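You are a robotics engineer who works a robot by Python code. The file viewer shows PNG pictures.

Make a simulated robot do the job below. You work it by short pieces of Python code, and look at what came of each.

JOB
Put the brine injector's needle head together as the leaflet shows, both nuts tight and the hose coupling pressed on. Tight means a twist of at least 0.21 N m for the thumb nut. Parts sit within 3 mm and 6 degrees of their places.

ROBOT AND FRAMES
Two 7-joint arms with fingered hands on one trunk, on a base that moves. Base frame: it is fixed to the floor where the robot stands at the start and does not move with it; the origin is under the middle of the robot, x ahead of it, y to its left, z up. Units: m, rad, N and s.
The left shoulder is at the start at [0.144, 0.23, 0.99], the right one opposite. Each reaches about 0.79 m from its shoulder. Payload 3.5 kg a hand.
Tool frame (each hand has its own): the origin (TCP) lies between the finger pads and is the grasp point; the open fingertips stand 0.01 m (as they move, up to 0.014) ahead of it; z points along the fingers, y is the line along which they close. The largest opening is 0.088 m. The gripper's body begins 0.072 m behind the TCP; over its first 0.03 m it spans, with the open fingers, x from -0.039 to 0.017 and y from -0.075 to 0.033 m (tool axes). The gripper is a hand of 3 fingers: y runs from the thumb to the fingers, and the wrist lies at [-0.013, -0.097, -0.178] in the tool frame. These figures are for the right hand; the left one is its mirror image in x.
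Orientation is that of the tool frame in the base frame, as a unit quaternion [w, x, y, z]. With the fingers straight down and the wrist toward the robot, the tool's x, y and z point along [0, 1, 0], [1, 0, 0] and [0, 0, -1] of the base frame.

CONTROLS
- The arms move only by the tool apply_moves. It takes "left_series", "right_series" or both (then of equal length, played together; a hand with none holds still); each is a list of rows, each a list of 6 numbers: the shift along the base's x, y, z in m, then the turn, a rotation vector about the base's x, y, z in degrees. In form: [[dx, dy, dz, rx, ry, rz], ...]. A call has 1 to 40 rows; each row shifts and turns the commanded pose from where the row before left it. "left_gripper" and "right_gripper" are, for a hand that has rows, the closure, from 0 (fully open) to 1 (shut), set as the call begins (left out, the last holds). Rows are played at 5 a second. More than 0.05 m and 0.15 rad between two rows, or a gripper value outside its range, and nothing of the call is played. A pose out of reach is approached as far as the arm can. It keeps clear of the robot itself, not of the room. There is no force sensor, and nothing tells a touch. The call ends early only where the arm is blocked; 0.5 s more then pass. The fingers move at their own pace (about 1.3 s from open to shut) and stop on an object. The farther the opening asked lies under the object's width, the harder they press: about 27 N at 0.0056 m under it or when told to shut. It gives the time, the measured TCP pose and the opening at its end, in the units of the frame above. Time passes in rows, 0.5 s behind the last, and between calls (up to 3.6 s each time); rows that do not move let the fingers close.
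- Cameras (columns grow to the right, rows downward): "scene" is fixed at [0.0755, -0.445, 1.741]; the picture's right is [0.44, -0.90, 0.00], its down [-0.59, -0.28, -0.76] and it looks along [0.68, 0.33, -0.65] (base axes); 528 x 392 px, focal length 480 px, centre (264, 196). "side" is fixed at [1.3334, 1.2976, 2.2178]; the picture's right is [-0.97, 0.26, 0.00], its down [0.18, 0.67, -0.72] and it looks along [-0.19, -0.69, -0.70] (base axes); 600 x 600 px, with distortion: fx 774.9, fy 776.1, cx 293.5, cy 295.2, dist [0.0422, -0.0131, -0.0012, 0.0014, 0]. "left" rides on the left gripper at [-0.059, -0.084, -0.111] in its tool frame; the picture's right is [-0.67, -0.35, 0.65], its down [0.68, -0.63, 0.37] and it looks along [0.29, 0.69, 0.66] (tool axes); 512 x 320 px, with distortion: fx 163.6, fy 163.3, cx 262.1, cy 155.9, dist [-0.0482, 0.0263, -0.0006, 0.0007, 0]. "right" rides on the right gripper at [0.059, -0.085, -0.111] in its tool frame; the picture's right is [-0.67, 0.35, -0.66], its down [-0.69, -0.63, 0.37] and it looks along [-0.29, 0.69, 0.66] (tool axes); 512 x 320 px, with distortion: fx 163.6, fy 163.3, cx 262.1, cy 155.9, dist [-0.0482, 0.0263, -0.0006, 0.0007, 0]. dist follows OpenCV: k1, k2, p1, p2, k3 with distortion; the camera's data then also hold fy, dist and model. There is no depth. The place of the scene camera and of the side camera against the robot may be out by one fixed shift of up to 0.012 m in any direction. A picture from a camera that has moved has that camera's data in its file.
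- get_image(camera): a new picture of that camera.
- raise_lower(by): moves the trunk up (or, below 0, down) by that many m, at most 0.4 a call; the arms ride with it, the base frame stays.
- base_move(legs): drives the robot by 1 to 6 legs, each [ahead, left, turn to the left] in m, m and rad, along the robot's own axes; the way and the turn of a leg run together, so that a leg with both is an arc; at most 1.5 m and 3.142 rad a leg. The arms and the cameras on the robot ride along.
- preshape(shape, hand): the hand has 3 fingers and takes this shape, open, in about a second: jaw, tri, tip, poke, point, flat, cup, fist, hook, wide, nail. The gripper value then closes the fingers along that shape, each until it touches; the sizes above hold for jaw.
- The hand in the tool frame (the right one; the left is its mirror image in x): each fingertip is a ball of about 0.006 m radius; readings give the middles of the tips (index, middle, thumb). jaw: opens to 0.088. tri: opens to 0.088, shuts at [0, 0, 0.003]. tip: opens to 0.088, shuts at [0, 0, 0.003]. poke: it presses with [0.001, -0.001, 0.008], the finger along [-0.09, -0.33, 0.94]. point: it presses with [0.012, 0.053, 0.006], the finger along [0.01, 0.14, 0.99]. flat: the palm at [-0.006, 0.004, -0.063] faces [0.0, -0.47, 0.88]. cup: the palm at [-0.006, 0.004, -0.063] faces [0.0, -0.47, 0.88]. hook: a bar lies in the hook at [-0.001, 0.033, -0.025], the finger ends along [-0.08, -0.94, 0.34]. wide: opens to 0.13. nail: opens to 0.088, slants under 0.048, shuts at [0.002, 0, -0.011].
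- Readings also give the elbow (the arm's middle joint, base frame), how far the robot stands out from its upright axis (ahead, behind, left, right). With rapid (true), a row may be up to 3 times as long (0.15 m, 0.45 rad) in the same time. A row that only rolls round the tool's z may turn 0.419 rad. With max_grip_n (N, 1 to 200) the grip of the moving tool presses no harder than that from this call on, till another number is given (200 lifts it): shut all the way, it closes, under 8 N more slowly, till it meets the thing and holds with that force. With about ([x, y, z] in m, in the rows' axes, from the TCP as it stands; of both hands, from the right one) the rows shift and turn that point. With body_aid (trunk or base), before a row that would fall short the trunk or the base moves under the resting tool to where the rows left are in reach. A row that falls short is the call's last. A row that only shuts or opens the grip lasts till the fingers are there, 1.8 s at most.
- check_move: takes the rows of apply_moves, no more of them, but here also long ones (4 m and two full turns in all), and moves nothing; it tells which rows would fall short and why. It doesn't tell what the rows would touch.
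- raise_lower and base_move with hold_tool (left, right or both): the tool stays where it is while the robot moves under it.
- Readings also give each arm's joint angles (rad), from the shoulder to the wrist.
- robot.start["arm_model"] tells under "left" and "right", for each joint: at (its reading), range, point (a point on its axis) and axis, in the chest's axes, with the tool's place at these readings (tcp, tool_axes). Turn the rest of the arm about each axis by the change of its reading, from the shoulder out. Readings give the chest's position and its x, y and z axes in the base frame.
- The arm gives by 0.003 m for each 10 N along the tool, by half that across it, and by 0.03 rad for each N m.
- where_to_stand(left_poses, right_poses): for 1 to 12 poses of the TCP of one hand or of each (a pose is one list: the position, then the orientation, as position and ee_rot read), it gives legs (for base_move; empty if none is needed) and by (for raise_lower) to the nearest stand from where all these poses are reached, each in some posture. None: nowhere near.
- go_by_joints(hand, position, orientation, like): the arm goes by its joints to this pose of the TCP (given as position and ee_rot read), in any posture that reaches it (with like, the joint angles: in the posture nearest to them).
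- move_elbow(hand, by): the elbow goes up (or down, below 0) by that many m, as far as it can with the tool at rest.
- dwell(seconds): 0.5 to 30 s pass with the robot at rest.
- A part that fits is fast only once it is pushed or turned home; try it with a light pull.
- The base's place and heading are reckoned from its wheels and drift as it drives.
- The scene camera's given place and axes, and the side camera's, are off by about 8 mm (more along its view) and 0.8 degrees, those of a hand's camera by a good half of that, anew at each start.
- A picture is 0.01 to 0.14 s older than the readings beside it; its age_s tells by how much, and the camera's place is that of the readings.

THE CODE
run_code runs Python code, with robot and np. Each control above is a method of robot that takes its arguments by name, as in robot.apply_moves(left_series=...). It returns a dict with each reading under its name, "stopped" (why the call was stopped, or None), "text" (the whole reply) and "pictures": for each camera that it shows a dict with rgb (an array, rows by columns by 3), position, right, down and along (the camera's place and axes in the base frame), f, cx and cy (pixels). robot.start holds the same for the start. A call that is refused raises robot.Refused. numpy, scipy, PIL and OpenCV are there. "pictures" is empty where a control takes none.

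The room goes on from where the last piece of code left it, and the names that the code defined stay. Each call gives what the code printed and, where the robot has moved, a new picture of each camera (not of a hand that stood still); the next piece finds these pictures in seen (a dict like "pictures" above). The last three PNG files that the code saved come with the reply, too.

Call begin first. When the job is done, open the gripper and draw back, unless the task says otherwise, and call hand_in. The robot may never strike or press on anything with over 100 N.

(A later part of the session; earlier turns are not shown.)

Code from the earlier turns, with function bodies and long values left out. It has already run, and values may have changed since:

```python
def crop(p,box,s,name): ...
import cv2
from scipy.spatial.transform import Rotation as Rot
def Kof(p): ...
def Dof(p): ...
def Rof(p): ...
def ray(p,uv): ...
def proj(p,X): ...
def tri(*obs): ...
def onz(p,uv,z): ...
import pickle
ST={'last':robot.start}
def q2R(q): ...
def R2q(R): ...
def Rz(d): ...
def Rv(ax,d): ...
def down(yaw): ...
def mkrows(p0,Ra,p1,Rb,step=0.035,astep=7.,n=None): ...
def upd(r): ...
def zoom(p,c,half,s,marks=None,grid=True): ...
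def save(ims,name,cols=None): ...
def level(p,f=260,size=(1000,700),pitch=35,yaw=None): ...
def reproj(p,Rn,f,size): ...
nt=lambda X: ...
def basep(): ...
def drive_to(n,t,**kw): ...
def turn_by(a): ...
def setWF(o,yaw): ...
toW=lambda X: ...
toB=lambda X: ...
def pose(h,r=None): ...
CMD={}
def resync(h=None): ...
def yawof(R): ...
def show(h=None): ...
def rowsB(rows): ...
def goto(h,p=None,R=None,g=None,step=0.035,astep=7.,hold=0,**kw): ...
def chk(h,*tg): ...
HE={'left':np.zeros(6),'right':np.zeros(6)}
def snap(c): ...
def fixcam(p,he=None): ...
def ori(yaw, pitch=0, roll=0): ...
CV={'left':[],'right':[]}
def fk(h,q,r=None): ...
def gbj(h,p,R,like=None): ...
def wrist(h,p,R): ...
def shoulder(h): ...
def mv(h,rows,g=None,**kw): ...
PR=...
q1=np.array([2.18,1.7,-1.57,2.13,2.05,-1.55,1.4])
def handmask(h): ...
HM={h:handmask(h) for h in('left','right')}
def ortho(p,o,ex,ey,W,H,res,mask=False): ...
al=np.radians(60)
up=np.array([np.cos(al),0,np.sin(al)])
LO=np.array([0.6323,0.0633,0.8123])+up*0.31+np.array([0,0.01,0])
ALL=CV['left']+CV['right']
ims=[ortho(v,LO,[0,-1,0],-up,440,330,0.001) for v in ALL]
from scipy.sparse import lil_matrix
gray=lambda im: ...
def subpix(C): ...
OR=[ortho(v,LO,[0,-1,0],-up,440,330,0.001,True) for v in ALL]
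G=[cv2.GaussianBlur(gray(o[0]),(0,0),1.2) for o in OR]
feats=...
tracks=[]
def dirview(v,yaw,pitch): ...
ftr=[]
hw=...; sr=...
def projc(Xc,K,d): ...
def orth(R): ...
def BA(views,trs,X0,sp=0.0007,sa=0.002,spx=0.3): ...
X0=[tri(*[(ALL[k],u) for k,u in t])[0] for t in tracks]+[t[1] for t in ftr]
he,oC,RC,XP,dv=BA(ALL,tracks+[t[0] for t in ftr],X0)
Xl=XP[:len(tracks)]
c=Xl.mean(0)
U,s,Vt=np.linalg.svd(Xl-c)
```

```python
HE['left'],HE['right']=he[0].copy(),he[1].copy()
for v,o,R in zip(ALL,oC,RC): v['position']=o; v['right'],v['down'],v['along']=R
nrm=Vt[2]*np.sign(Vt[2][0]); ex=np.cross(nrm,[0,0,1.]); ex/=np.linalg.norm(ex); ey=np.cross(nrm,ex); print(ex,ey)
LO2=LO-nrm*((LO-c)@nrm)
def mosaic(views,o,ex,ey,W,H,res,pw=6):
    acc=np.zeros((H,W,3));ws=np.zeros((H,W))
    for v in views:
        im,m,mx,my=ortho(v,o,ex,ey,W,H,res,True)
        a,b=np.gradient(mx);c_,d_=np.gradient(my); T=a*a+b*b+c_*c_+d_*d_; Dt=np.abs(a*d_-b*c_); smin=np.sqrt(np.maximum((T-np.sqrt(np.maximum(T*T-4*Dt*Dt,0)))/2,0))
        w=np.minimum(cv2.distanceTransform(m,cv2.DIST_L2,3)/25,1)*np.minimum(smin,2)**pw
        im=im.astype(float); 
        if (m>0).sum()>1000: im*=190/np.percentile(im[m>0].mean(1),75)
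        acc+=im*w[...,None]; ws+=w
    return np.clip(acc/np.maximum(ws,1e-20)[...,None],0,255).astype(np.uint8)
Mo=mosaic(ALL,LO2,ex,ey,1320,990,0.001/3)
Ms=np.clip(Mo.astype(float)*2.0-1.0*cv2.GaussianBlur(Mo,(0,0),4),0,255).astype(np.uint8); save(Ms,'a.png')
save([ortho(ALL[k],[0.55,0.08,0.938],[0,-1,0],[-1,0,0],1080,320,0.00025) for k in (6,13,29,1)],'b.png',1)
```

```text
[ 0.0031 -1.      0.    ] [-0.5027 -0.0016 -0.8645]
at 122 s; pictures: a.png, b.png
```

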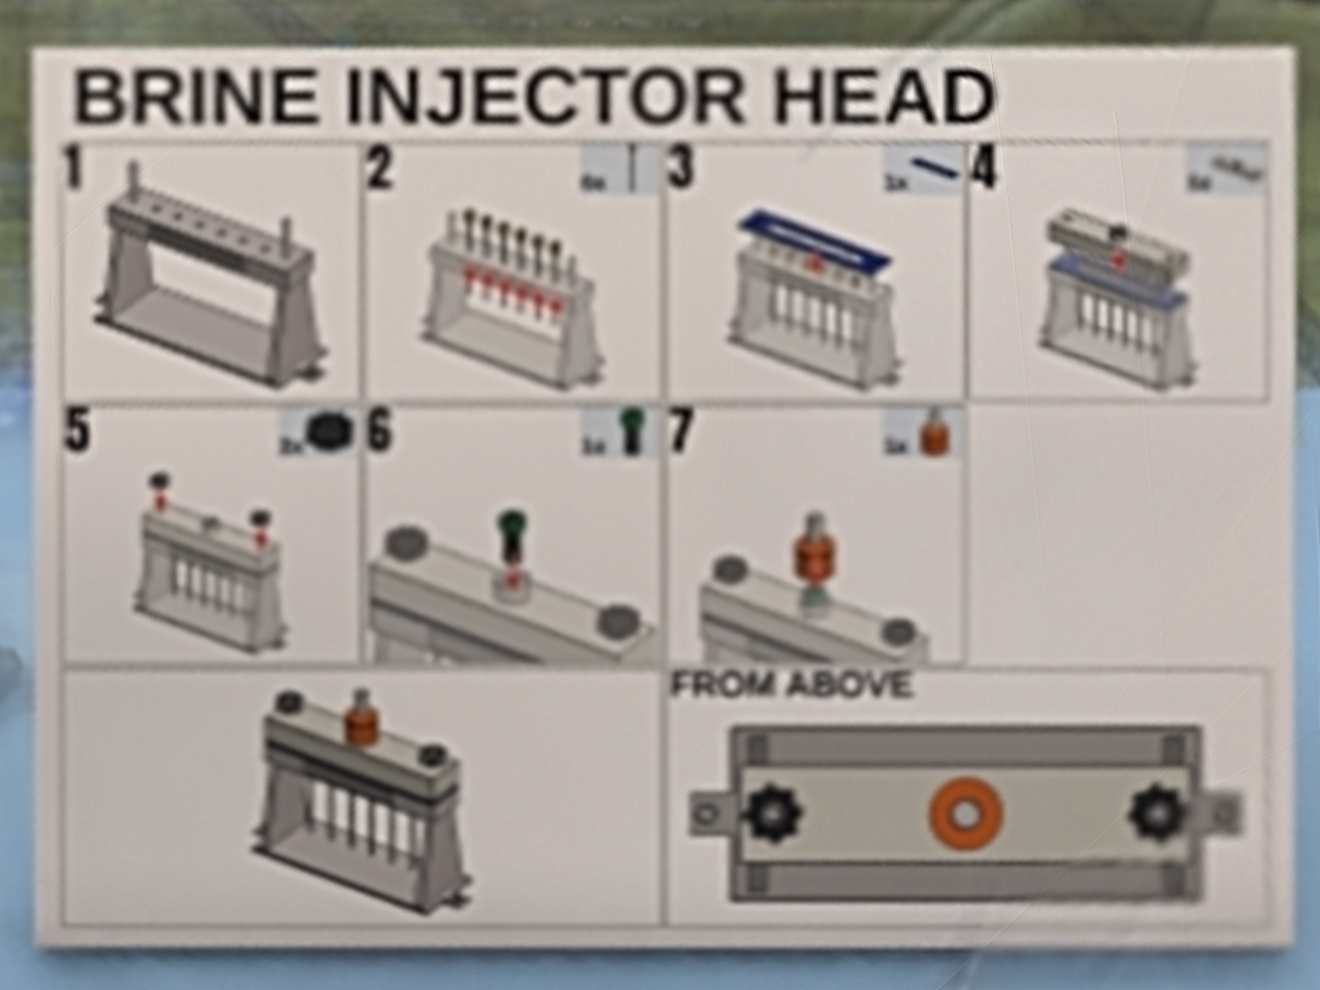

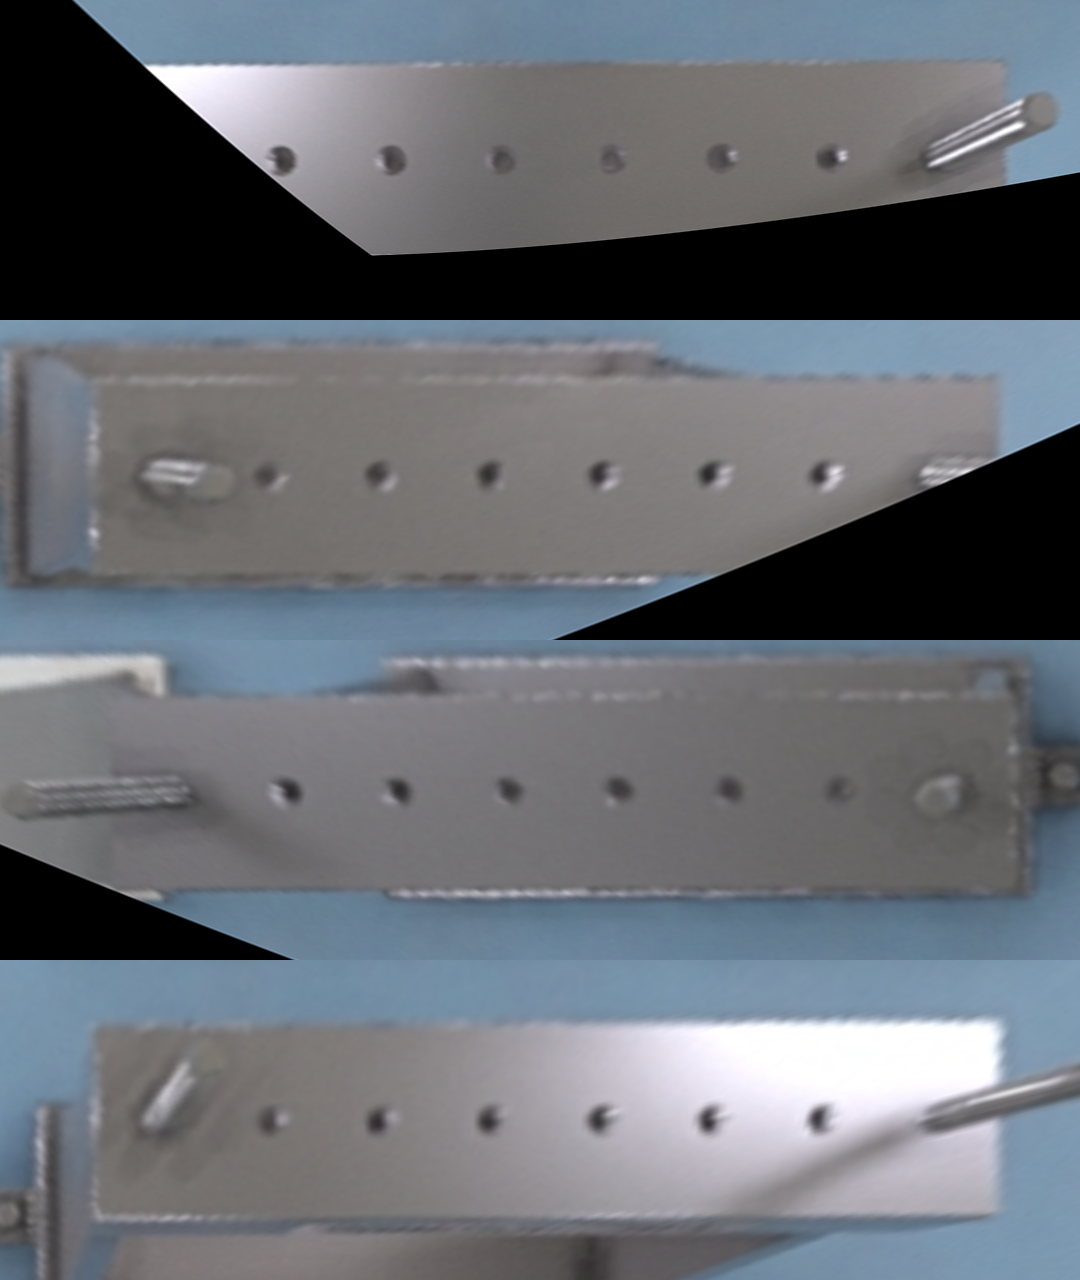

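```python
def o2w(u,v,o=(0.55,0.08,0.938),res=0.00025): return np.array(o)+res*(u*np.array([0,-1,0])+v*np.array([-1,0,0]))
def trio(items): return tri(*[(ALL[k],proj(ALL[k],X)) for k,X in items])
print('hole2',*trio([(6,o2w(390.5,159.5)),(13,o2w(380,475-320)),(29,o2w(397,791-640)),(1,o2w(381,1120-960))]))
print('hole5',*trio([(6,o2w(722,157)),(13,o2w(715,473-320)),(29,o2w(729,790-640)),(1,o2w(714,1118-960))]))
print('studR top',*trio([(6,o2w(1040,109)),(29,o2w(937,797-640))]))
print('studL top',*trio([(13,o2w(215,482-320)),(29,o2w(18,802-640)),(1,o2w(208,1060-960))]))
print('corner far R',*trio([(6,o2w(1007,61)),(13,o2w(998,376-320)),(1,o2w(1003,1020-960))]))
```

```text
hole2 [ 0.5113 -0.0169  0.9339] [0.0005, 0.0002, 0.0008, 0.0003]
hole5 [ 0.5118 -0.1013  0.9344] [0.0003, 0.0002, 0.0006, 0.0003]
studR top [ 0.5125 -0.1574  0.9779] [0.0002, 0.0002]
studL top [0.5111 0.0391 0.9787] [0.0003, 0.0005, 0.0006]
corner far R [ 0.536  -0.1734  0.9349] [0.0002, 0.0006, 0.0006]
at 122 s; pictures: none, as the robot has not moved
```

```python
ZH=0.9342
def top(v,z,x1=0.55,y1=0.08,W=1080,H=320,res=0.00025,marks=None,rad=None):
    im=ortho(v,[x1,y1,z],[0,-1,0],[-1,0,0],W,H,res).copy()
    for y in np.arange(np.floor(y1*100),(y1-W*res)*100,-1)/100:
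        u=int(round((y1-y)/res)); cv2.line(im,(u,0),(u,6),(255,255,0),1); 
        if res<=0.00026 or round(y*100)%2==0: cv2.putText(im,'%d'%round(y*1000),(u-14,17),0,0.33,(255,255,0),1,cv2.LINE_AA)
    for x in np.arange(np.floor(x1*100),(x1-H*res)*100,-1)/100:
        u=int(round((x1-x)/res)); cv2.line(im,(0,u),(6,u),(255,255,0),1); cv2.putText(im,'%d'%round(x*1000),(8,u+4),0,0.33,(255,255,0),1,cv2.LINE_AA)
    if marks is not None:
        for m in np.atleast_2d(marks):
            cc=(int(round((y1-m[1])/res*16)),int(round((x1-m[0])/res*16)))
            cv2.circle(im,cc,16,(255,0,0),-1,cv2.LINE_AA,4)
            if rad: cv2.circle(im,cc,int(rad/res*16),(255,0,0),1,cv2.LINE_AA,4)
    return im
hy=-0.0591+0.028*np.array([2.5,1.5,0.5,-0.5,-1.5,-2.5]); HOLES=np.c_[0.5116-0.005*(hy+0.0591),hy,np.full(6,ZH)]
save([top(ALL[k],ZH,marks=HOLES,rad=0.0055) for k in (6,13,29,26)],'a.png',1)
save([top(ALL[k],0.935,y1=0.41) for k in (0,10,11,13)],'b.png',1)
```

```text
at 122 s; pictures: a.png, b.png
```

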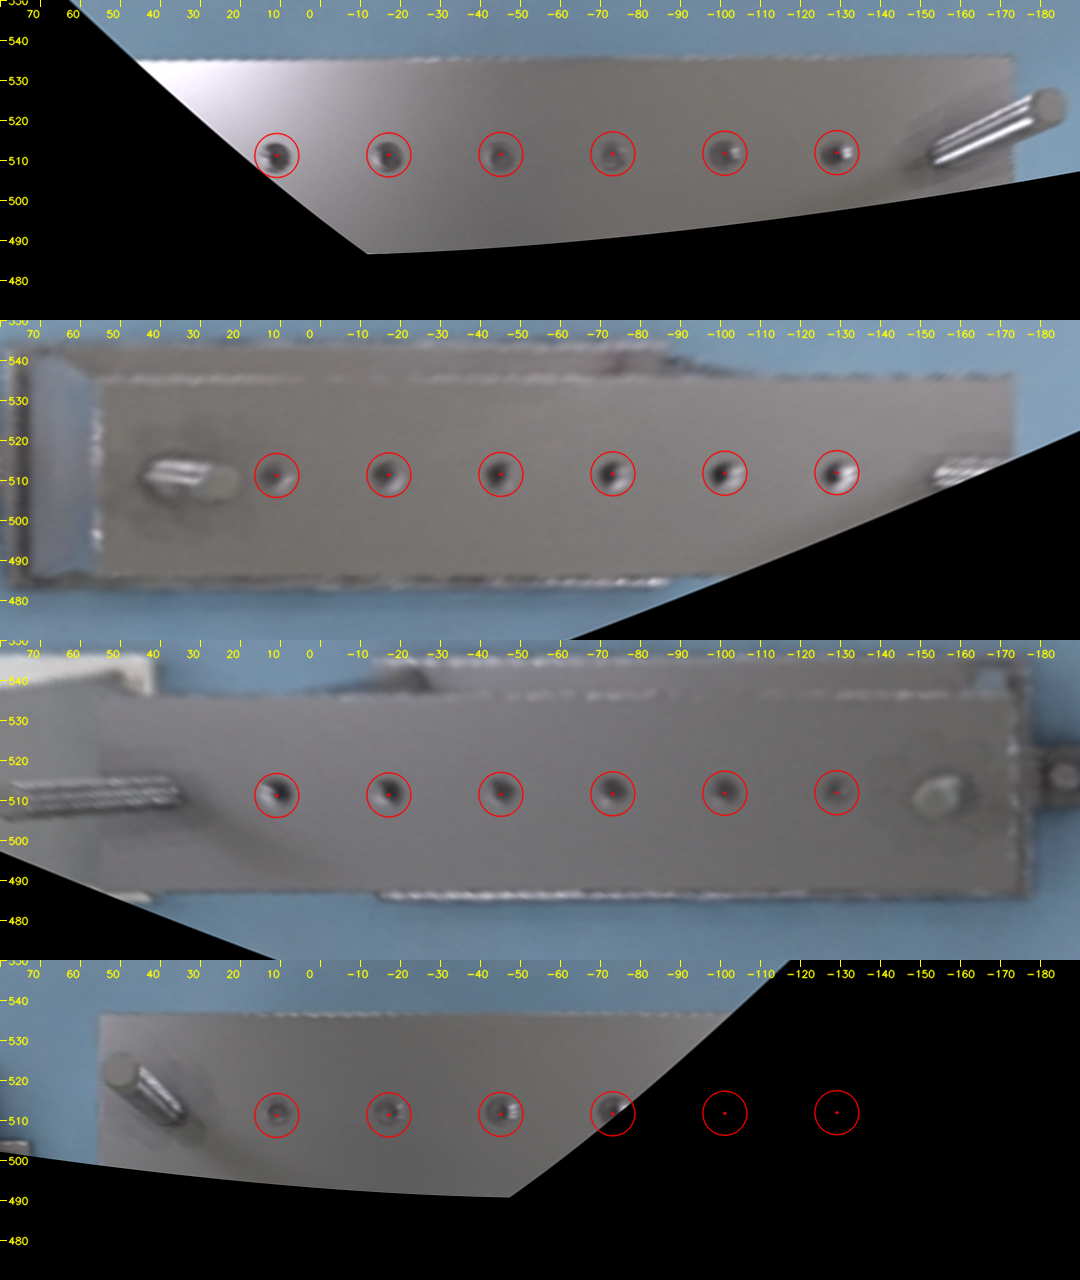

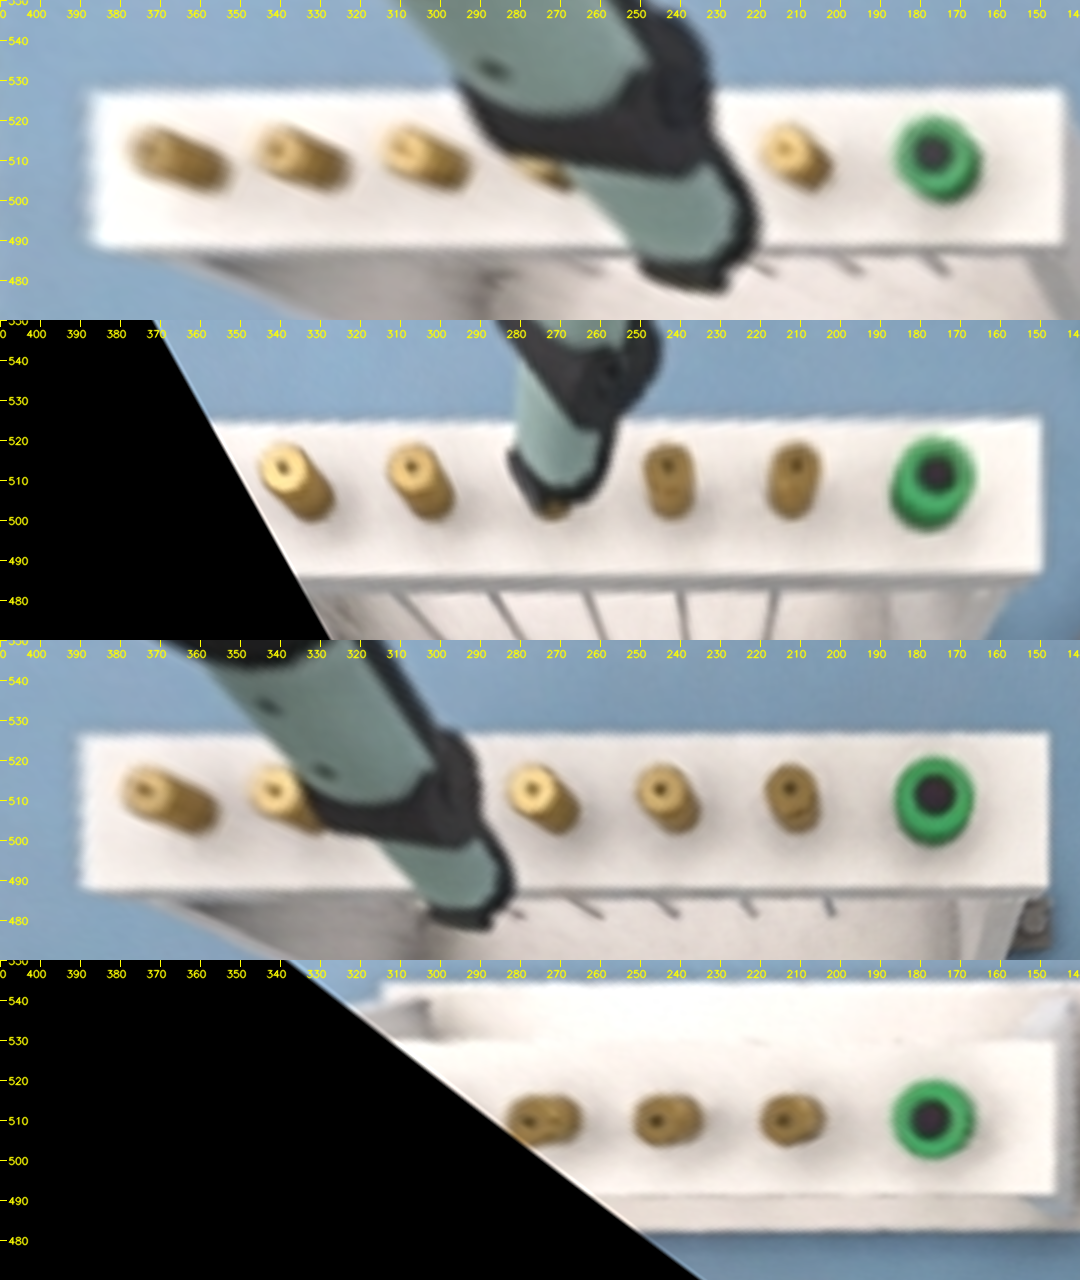

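```python
def W3(x,y,z=0.935): return np.array([x/1000,y/1000,z])
print('n1 top',*trio([(0,W3(512.6,213.3)),(10,W3(513.8,211)),(11,W3(512.8,212.4)),(13,W3(509.9,214))]))
print('n2 top',*trio([(10,W3(513.4,243)),(11,W3(512.8,244.9)),(13,W3(509.8,245.8))]))
print('n3 top',*trio([(11,W3(512.8,276.8)),(13,W3(509.5,277.8))]))
print('n4 top',*trio([(10,W3(513.3,306.9)),(0,W3(512.6,308.5))]))
print('n5 top',*trio([(10,W3(513.3,339.2)),(11,W3(512.4,341.3)),(0,W3(512.5,340))]))
print('green top',*trio([(0,W3(511.9,176.7)),(10,W3(511.3,175.7)),(11,W3(511.3,176.3)),(13,W3(510.3,177.3))]))
print('rack corner',*trio([(0,W3(528,143.7)),(10,W3(526,149.5)),(11,W3(527,147.5)),(13,W3(530,146))]))
def front(v,x,y1,z1,W,H,res=0.00025):
    im=ortho(v,[x,y1,z1],[0,-1,0],[0,0,-1],W,H,res).copy()
    for y in np.arange(np.floor(y1*100),(y1-W*res)*100,-1)/100:
        u=int(round((y1-y)/res)); cv2.line(im,(u,0),(u,6),(255,255,0),1); cv2.putText(im,'%d'%round(y*1000),(u-14,17),0,0.33,(255,255,0),1,cv2.LINE_AA)
    for z in np.arange(np.floor(z1*100),(z1-H*res)*100,-1)/100:
        u=int(round((z1-z)/res)); cv2.line(im,(0,u),(6,u),(255,255,0),1); cv2.putText(im,'%d'%round(z*1000),(8,u+4),0,0.33,(255,255,0),1,cv2.LINE_AA)
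    return im
save([front(ALL[k],0.51,0.41,0.96,900,560,0.0003) for k in (8,12)],'a.png',1)
```

```text
n1 top [0.5104 0.2115 0.9407] [0.0008, 0.0001, 0.0001, 0.0007]
n2 top [0.51   0.2428 0.9415] [0.0003, 0.0002, 0.0001]
n3 top [0.5098 0.2734 0.9427] [0.0002, 0.0002]
n4 top [0.5113 0.3056 0.9385] [0.0, 0.0]
n5 top [0.5112 0.3376 0.9385] [0.0002, 0.0008, 0.0006]
green top [0.5105 0.1764 0.9371] [0.0007, 0.0004, 0.0001, 0.0005]
rack corner [0.5307 0.1461 0.9273] [0.0009, 0.0004, 0.0001, 0.0008]
at 122 s; pictures: a.png
```

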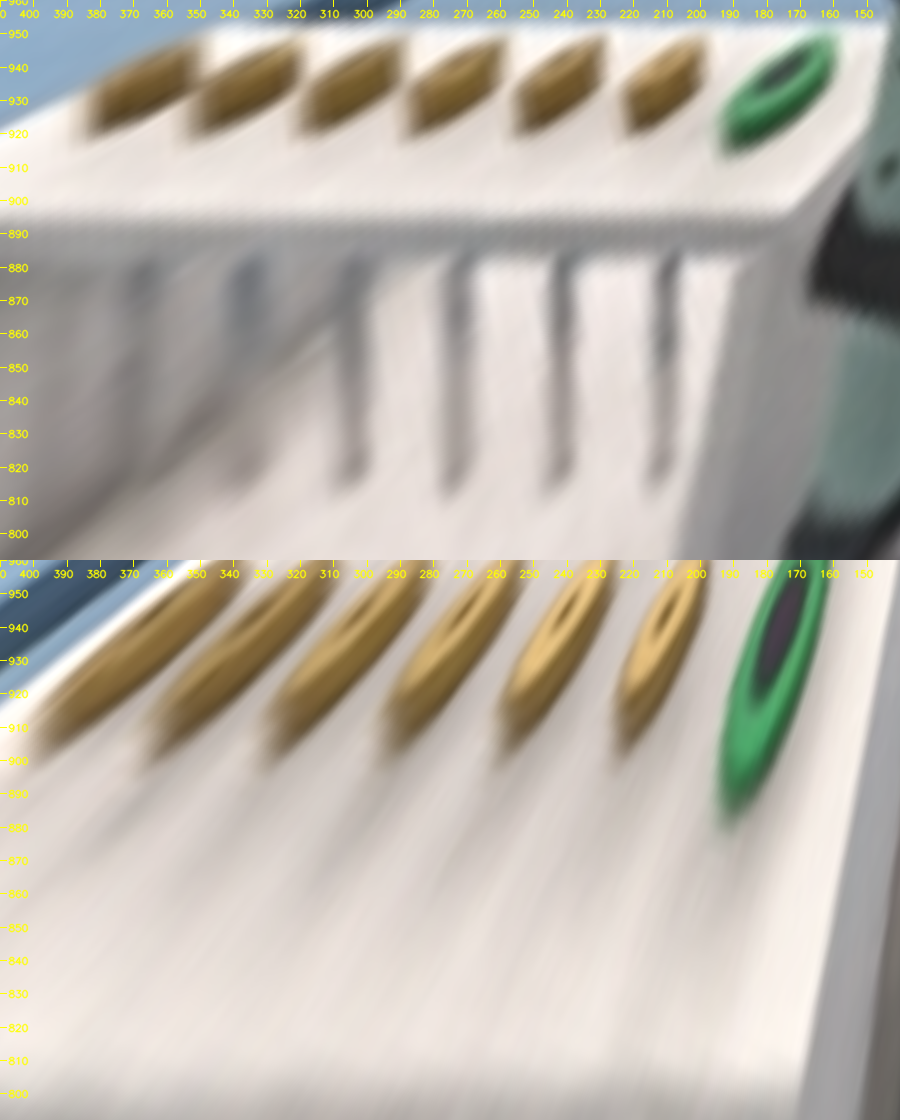

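```python
Z=[[0.]*6]
for shp in ('tri','tip','jaw'):
    upd(robot.preshape(shape=shp,hand='left'))
    for g in (0.5,0.62,0.72,0.8,0.86,1.0):
        r=mv('left',Z,g); print(shp,g,r['left_width'],r['left_fingertips'])
r=mv('left',Z,0.7); print(r['left_width'])
v=snap('left'); save(zoom(v,(260,190),(110,80),5),'a.png')
```

```text
tri 0.5 0.0448 [[-0.007, 0.0282, 0.0031], [0.0069, 0.0272, 0.0026], [0.0007, -0.0287, 0.0024]]
tri 0.62 0.0309 [[-0.0068, 0.022, 0.0044], [0.0071, 0.0227, 0.003], [0.0005, -0.0227, 0.0034]]
tri 0.72 0.0229 [[-0.007, 0.0168, 0.0026], [0.0084, 0.0165, 0.0025], [0.0, -0.0152, 0.0016]]
tri 0.8 0.0164 [[-0.0067, 0.014, 0.0033], [0.007, 0.0126, 0.0027], [0.0004, -0.0121, 0.0021]]
tri 0.86 0.0104 [[-0.0074, 0.011, 0.0037], [0.0066, 0.011, 0.0032], [0.0001, -0.0101, 0.0021]]
tri 1.0 0.0 [[-0.0072, -0.0008, 0.002], [0.0074, 0.0031, 0.0015], [0.0011, -0.0026, 0.0015]]
tip 0.5 0.0433 [[0.0008, 0.0268, 0.004], [0.0074, -0.0028, -0.0398], [0.0002, -0.0292, 0.0032]]
tip 0.62 0.0321 [[-0.0004, 0.0216, 0.003], [0.0076, -0.0037, -0.0389], [0.0003, -0.0229, 0.0033]]
tip 0.72 0.0241 [[-0.0006, 0.0178, 0.0029], [0.0067, -0.0027, -0.0408], [0.0005, -0.0172, 0.001]]
tip 0.8 0.0174 [[-0.0016, 0.0125, 0.0029], [0.0067, -0.0027, -0.0408], [0.0002, -0.0129, 0.0022]]
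tip 0.86 0.0142 [[-0.0018, 0.0074, 0.0004], [0.0067, -0.0031, -0.0406], [-0.0013, -0.0059, -0.0003]]
tip 1.0 0.0001 [[-0.0016, 0.0023, 0.0026], [0.0069, -0.003, -0.0418], [0.0035, -0.001, 0.0019]]
jaw 0.5 0.0422 [[-0.0047, 0.027, 0.004], [0.0085, 0.0269, 0.0029], [-0.0002, -0.027, 0.0019]]
jaw 0.62 0.0301 [[-0.0053, 0.0222, 0.0036], [0.0092, 0.0216, 0.0039], [-0.0001, -0.0206, 0.003]]
jaw 0.72 0.0213 [[-0.0044, 0.0185, 0.0042], [0.0093, 0.0183, 0.0027], [0.0002, -0.0183, 0.0031]]
jaw 0.8 0.0155 [[-0.0051, 0.0127, 0.0029], [0.009, 0.0155, 0.0031], [0.0003, -0.0125, 0.0026]]
jaw 0.86 0.0116 [[-0.0048, 0.0121, 0.0037], [0.0098, 0.0116, 0.0032], [0.0003, -0.0125, 0.0026]]
jaw 1.0 0.0 [[-0.0047, 0.0015, 0.003], [0.0092, 0.0026, 0.0018], [0.0008, -0.0047, 0.0021]]
0.0254
at 145 s; pictures: scene, left, side, a.png
```

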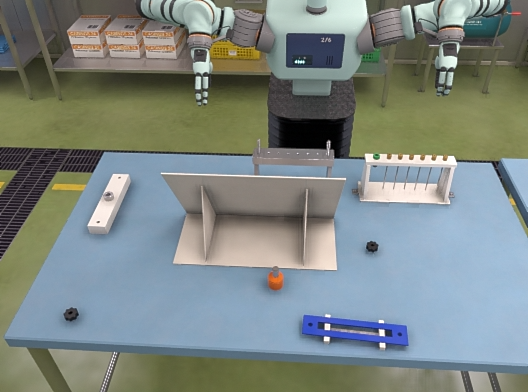

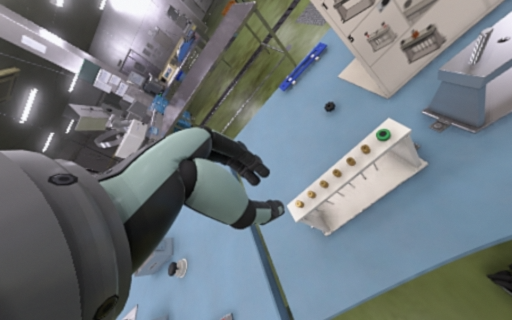

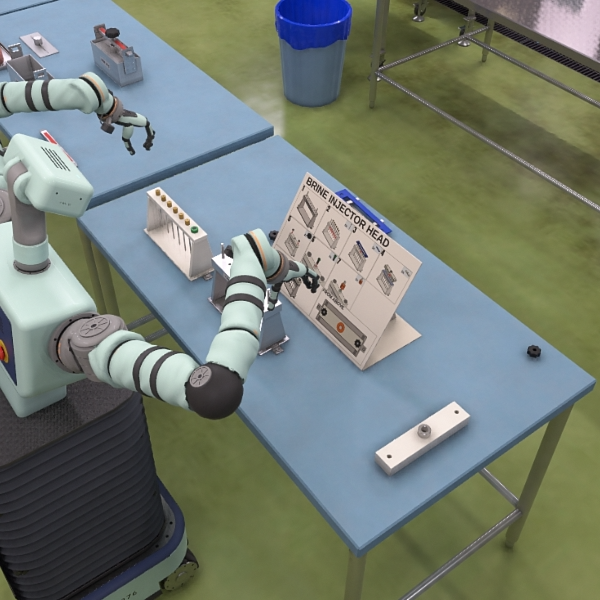

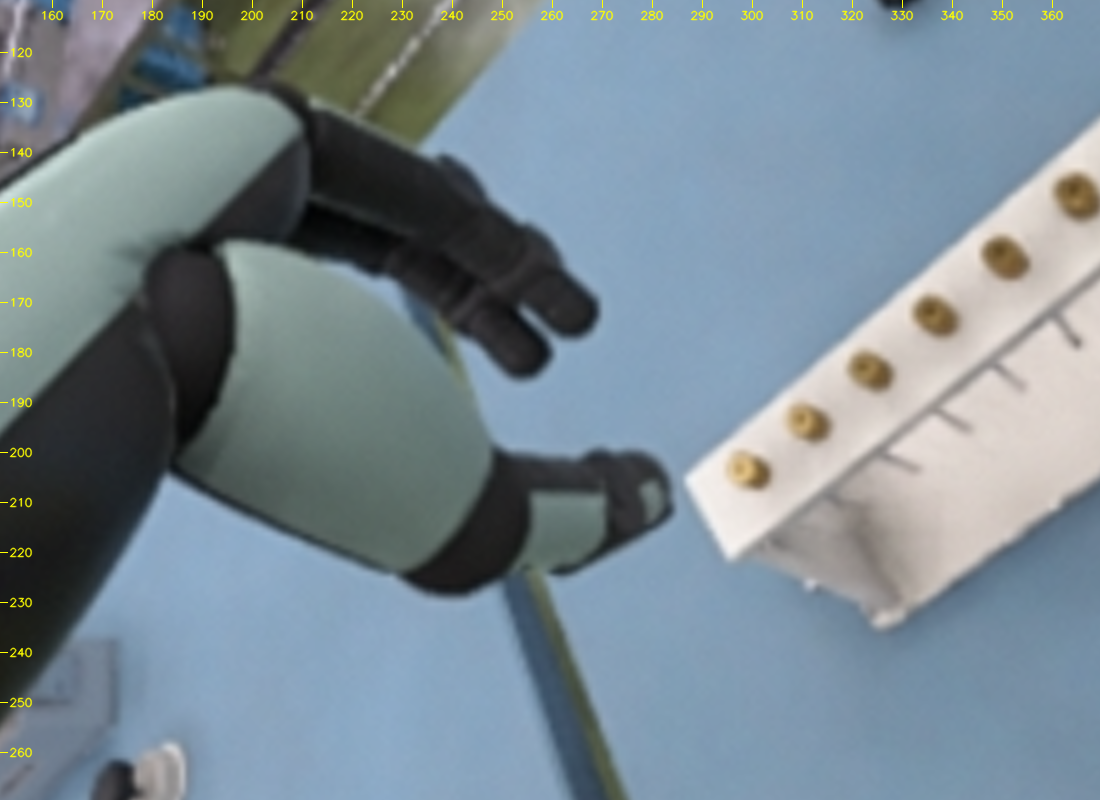

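```python
upd(robot.preshape(shape='tri',hand='left'))
def settle(h,p,tol=0.0007,n=3,R=None):
    # shift the command until the reading sits on p
    for i in range(n):
        e=np.array(p)-pose(h)[0]
        if np.linalg.norm(e)<tol: break
        mv(h,[[*np.clip(e,-0.004,0.004),0,0,0]]+Z)
    return np.array(p)-pose(h)[0]
RACK=np.array([[0.5104,0.2113+0.0315*k,0.941] for k in range(6)])
goto('left',[0.5104,0.2113,1.0],down(0),g=0.62,hold=2); show('left'); va=snap('left')
goto('left',[0.5104,0.2113,0.965],hold=2); show('left')
for i in range(3): upd(robot.dwell(seconds=1)); show('left')
vb=snap('left')
save([top(v,0.941,y1=0.40,marks=RACK,rad=0.006) for v in (va,vb)],'a.png',1)
```

```text
left p [0.5082 0.2119 1.0022] err mm [-2.2  0.6  2.2] z [ 0.0011 -0.0017 -1.    ] yaw 0.04 w 0.0313 q [ 2.02  1.42 -1.72  2.17  1.57 -1.27  1.68] elb [0.25 0.46 1.24]
left p [0.5091 0.2106 0.9639] err mm [-1.3 -0.7 -1.1] z [-0.0017 -0.0011 -1.    ] yaw 0.04 w 0.0314 q [ 1.94  1.38 -1.74  2.19  1.44 -1.23  1.75] elb [0.26 0.46 1.23]
left p [0.5094 0.2107 0.964 ] err mm [-1.  -0.6 -1. ] z [-0.0017 -0.0011 -1.    ] yaw 0.04 w 0.0314 q [ 1.94  1.38 -1.74  2.18  1.44 -1.23  1.75] elb [0.26 0.46 1.23]
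left p [0.5094 0.2106 0.964 ] err mm [-1.  -0.7 -1. ] z [-0.0017 -0.0011 -1.    ] yaw 0.04 w 0.0314 q [ 1.94  1.38 -1.74  2.18  1.44 -1.23  1.75] elb [0.26 0.46 1.23]
left p [0.5094 0.2106 0.964 ] err mm [-1.  -0.7 -1. ] z [-0.0017 -0.0011 -1.    ] yaw 0.04 w 0.0314 q [ 1.94  1.38 -1.74  2.18  1.44 -1.23  1.75] elb [0.26 0.46 1.23]
at 152 s; pictures: scene, left, side, a.png
```

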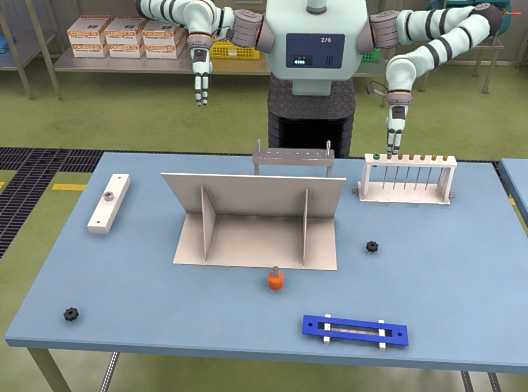

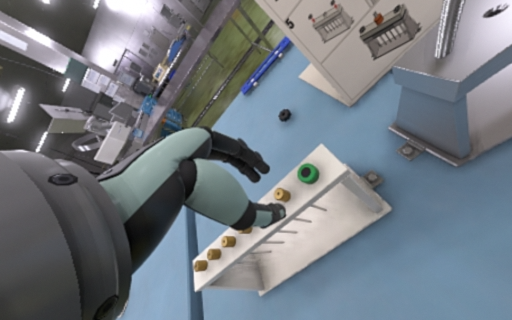

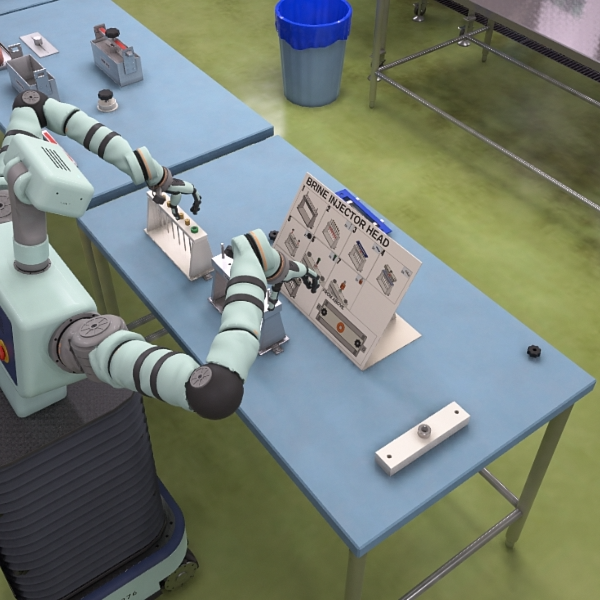

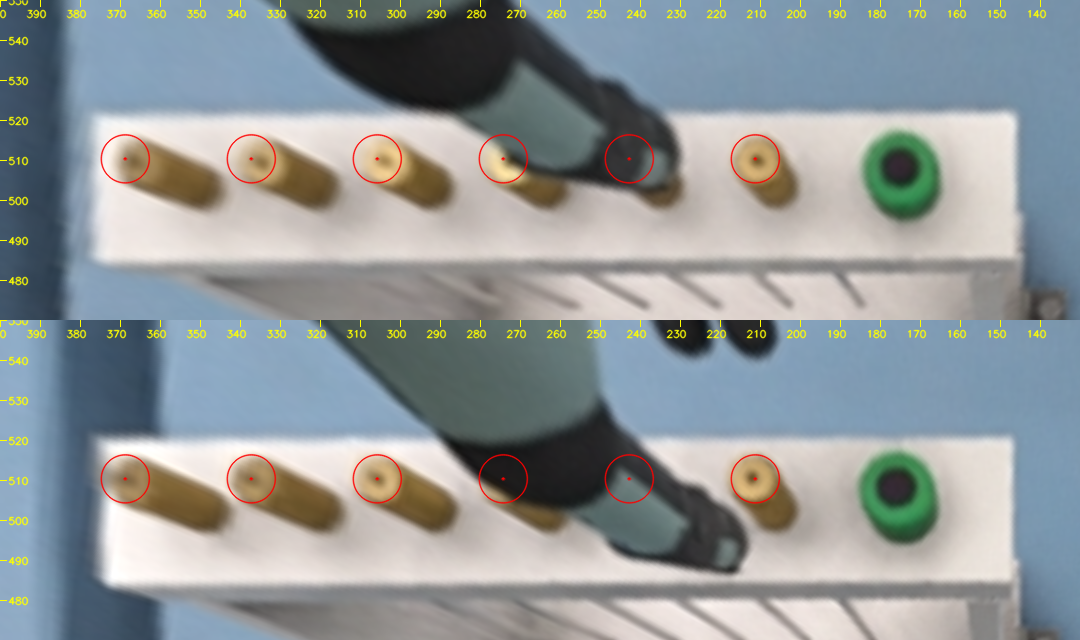

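```python
tgt=np.array([0.5096,0.2115,0.9385])
goto('left',tgt+[0.0005,0.0005,0.001],step=0.01,hold=1); print(settle('left',tgt)); show('left'); va=snap('left')
r=mv('left',Z,1.0,max_grip_n=7); r=mv('left',Z*3); print(r['left_width'],r['left_fingertips']); show('left'); vb=snap('left')
save([zoom(v,(280,190),(50,40),7) for v in (va,vb)],'a.png')
```

```text
[-0.0007 -0.0016 -0.0011]
left p [0.5103 0.2131 0.9396] err mm [0.1 1.3 0.3] z [ 0.0011 -0.0017 -1.    ] yaw 0.04 w 0.0314 q [ 1.89  1.36 -1.78  2.18  1.33 -1.19  1.79] elb [0.27 0.46 1.22]
0.0042 [[-0.0077, 0.0053, 0.0033], [0.0084, 0.0098, 0.0032], [0.0005, -0.0085, 0.0033]]
left p [0.5105 0.213  0.9394] err mm [0.3 1.2 0.1] z [-0.0017 -0.0011 -1.    ] yaw 0.04 w 0.0042 q [ 1.89  1.36 -1.78  2.18  1.33 -1.19  1.79] elb [0.27 0.46 1.22]
at 157 s; pictures: scene, left, side, a.png
```

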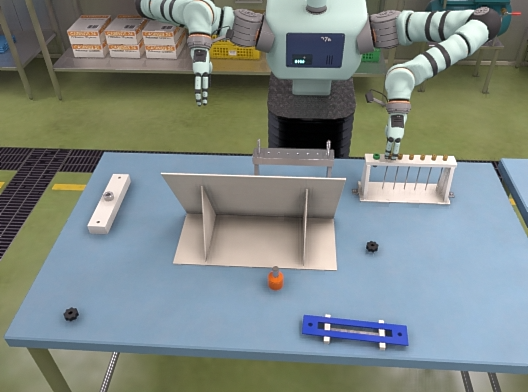

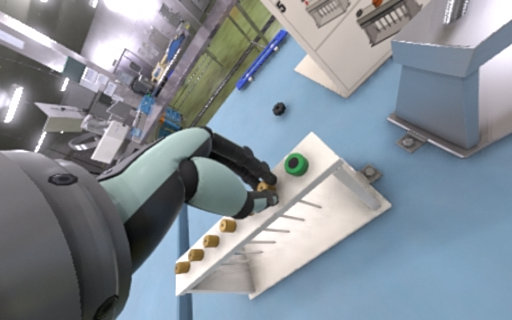

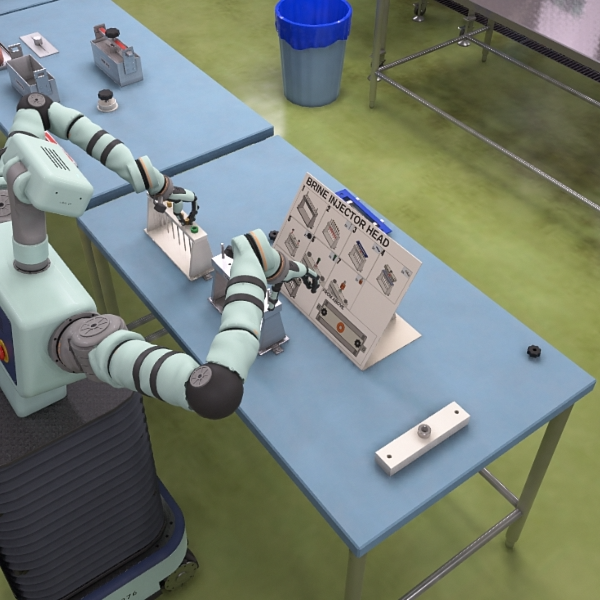

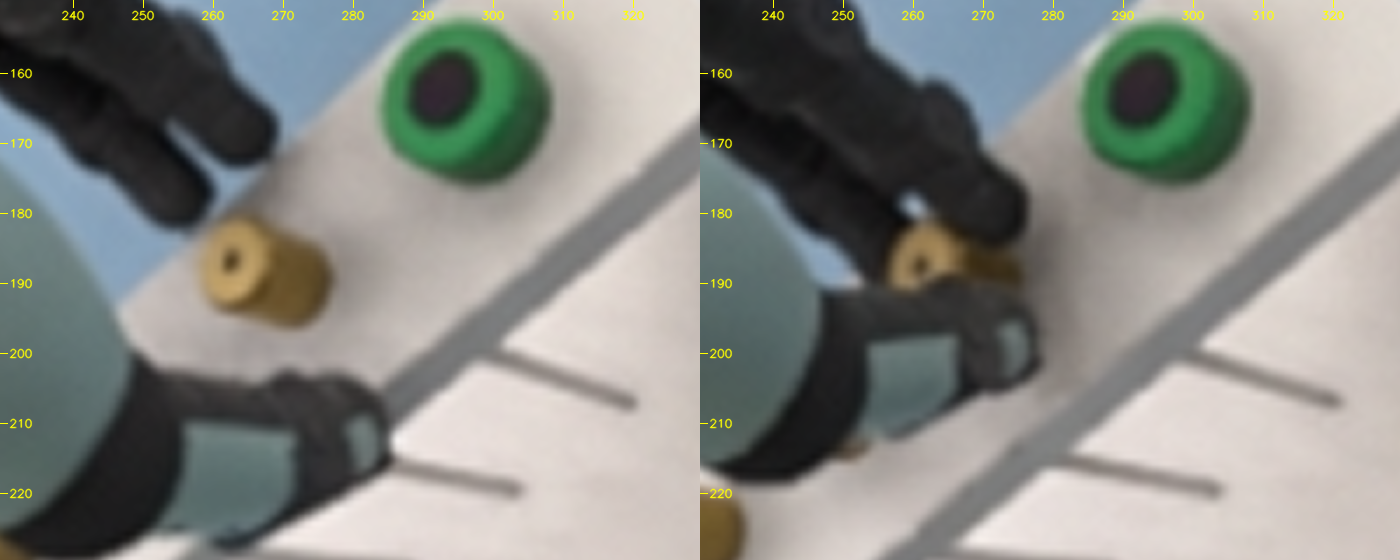

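```python
p=CMD['left'][0].copy()
goto('left',p+[0,0,0.03],step=0.006); show('left'); va=snap('left'); print(ST['last']['left_fingertips'])
goto('left',p+[0,0,0.135],step=0.012); show('left'); vb=snap('left'); print(ST['last']['left_fingertips'])
save([zoom(v,(295,195),(50,40),7) for v in (va,vb)],'a.png')
```

```text
left p [0.511  0.2118 0.9682] err mm [ 0.7  0.  -1.1] z [ 0.0011 -0.0017 -1.    ] yaw 0.04 w 0.004 q [ 1.95  1.38 -1.75  2.18  1.44 -1.22  1.74] elb [0.26 0.46 1.23]
[[-0.0077, 0.0053, 0.0033], [0.0084, 0.0098, 0.0032], [0.0005, -0.0085, 0.0033]]
left p [0.5104 0.2111 1.0764] err mm [ 0.1 -0.7  2.1] z [-0.0017 -0.0011 -1.    ] yaw 0.04 w 0.0052 q [ 2.15  1.44 -1.66  2.09  1.82 -1.39  1.57] elb [0.24 0.46 1.27]
[[-0.0077, 0.0053, 0.0033], [0.0084, 0.0098, 0.0032], [0.0004, -0.0083, 0.0023]]
at 161 s; pictures: scene, left, side, a.png
```

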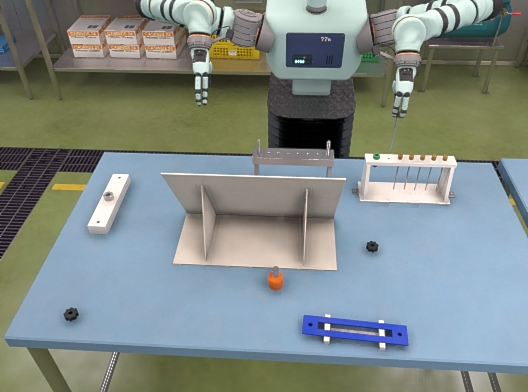

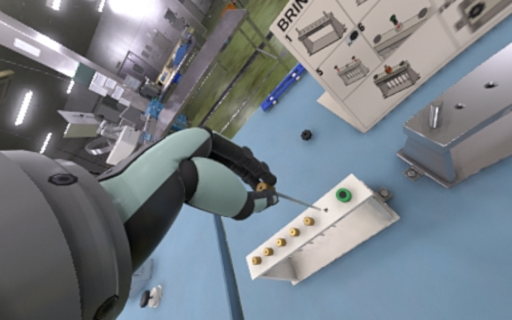

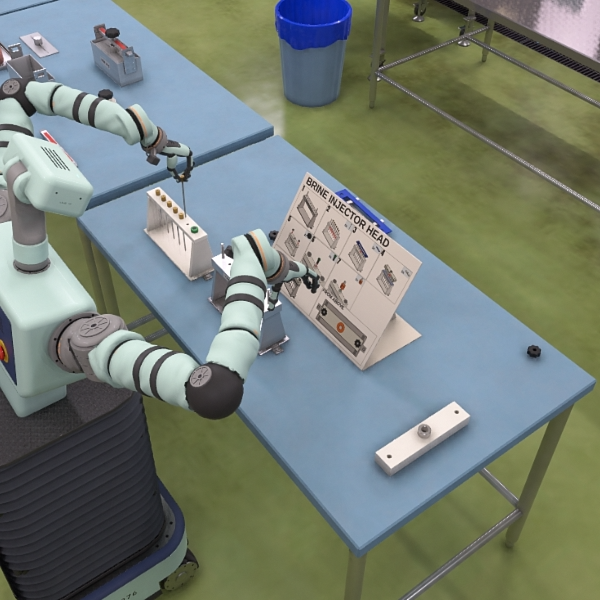

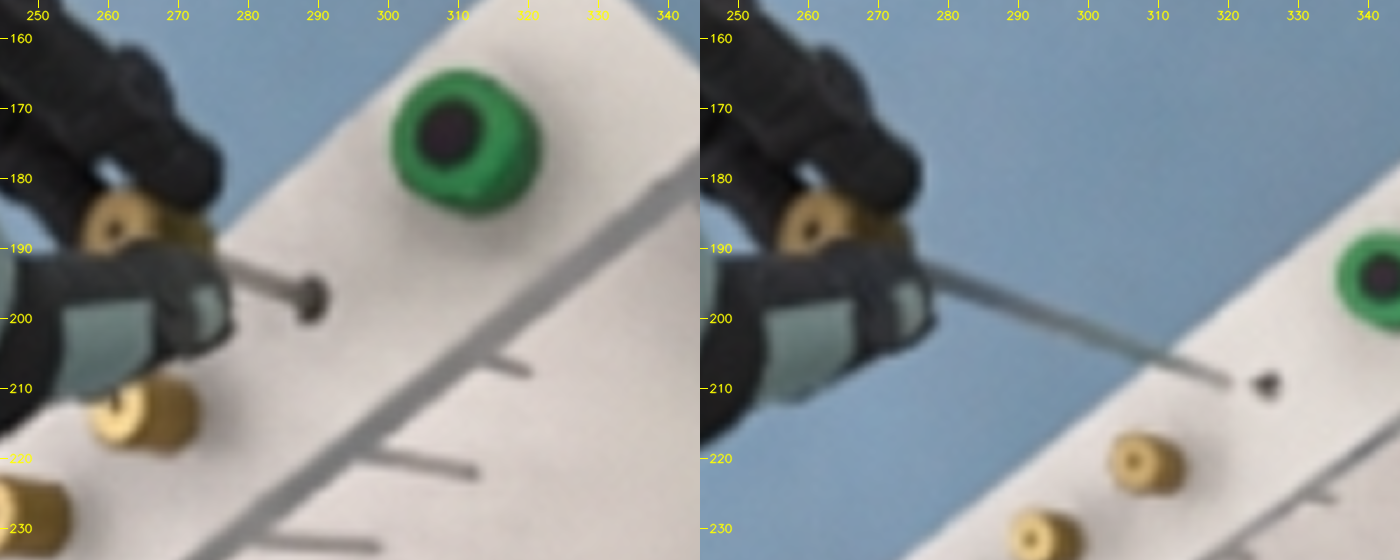

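```python
def camrel(h):
    Ts=[];Rs=[]
    for v in CV[h]:
        p,R=v['tcp']; Ts.append(R.T@(v['position']-p)); Rs.append(Rof(v)@R)
    return np.mean(Ts,0),orth(np.mean(Rs,0)),np.std(Ts,0)
CR={h:camrel(h) for h in CV}; print(CR)
def vcam(h,p,R):
    v=dict(CV[h][0]); v['position']=np.array(p)+R@CR[h][0]; v['right'],v['down'],v['along']=CR[h][1]@R.T; return v
for p,o in [([0.60,-0.24,0.99],(65,0,0)),([0.63,-0.20,1.0],(65,0,0)),([0.62,-0.22,0.97],(55,0,15)),([0.62,-0.22,0.96],(60,0,20)),([0.60,-0.24,0.94],(60,0,20))]:
    R=ori(*o); v=vcam('right',p,R); print(p,o,v['position'],chk('right',(np.array(p)+[0,0,0.05],R),(p,R))[:60])
    print(np.round(proj(v,[HOLES[0],HOLES[0]+[0,0,0.12],HOLES[5],HOLES[5]+[0,0,0.12]])).ravel())
```

```text
{'left': (array([-0.0621, -0.0831, -0.1115]), array([[-0.6696, -0.3533,  0.6533],
       [ 0.685 , -0.6337,  0.3594],
       [ 0.287 ,  0.6882,  0.6664]]), array([0.0006, 0.0006, 0.0006])), 'right': (array([ 0.0558, -0.08  , -0.1057]), array([[-0.6753,  0.348 , -0.6503],
       [-0.6814, -0.6317,  0.3696],
       [-0.2822,  0.6927,  0.6637]]), array([0.0007, 0.001 , 0.0008]))}
[0.6, -0.24, 0.99] (65, 0, 0) [ 0.5156 -0.2889  1.0957] every row is in reach
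right fingertips at the last pose, as 
[200.  32. 243. -70. 173.  88. 225. -30.]
[0.63, -0.2, 1.0] (65, 0, 0) [ 0.5456 -0.2489  1.1057] every row is in reach
right fingertips at the last pose, as 
[171.  35. 203. -91. 126. 103. 142. -51.]
[0.62, -0.22, 0.97] (55, 0, 15) [ 0.5284 -0.2797  1.0634] every row is in reach
right fingertips at the last pose, as 
[141.  45. 159. -86. 117. 107. 136. -95.]
[0.62, -0.22, 0.96] (60, 0, 20) [ 0.5316 -0.295   1.0452] every row is in reach
right fingertips at the last pose, as 
[156.  57. 184. -45. 130. 102. 169. -75.]
[0.6, -0.24, 0.94] (60, 0, 20) [ 0.5116 -0.315   1.0252] every row is in reach
right fingertips at the last pose, as 
[176.  49. 208. -46. 163.  86. 217. -72.]
at 161 s; pictures: scene, side
```

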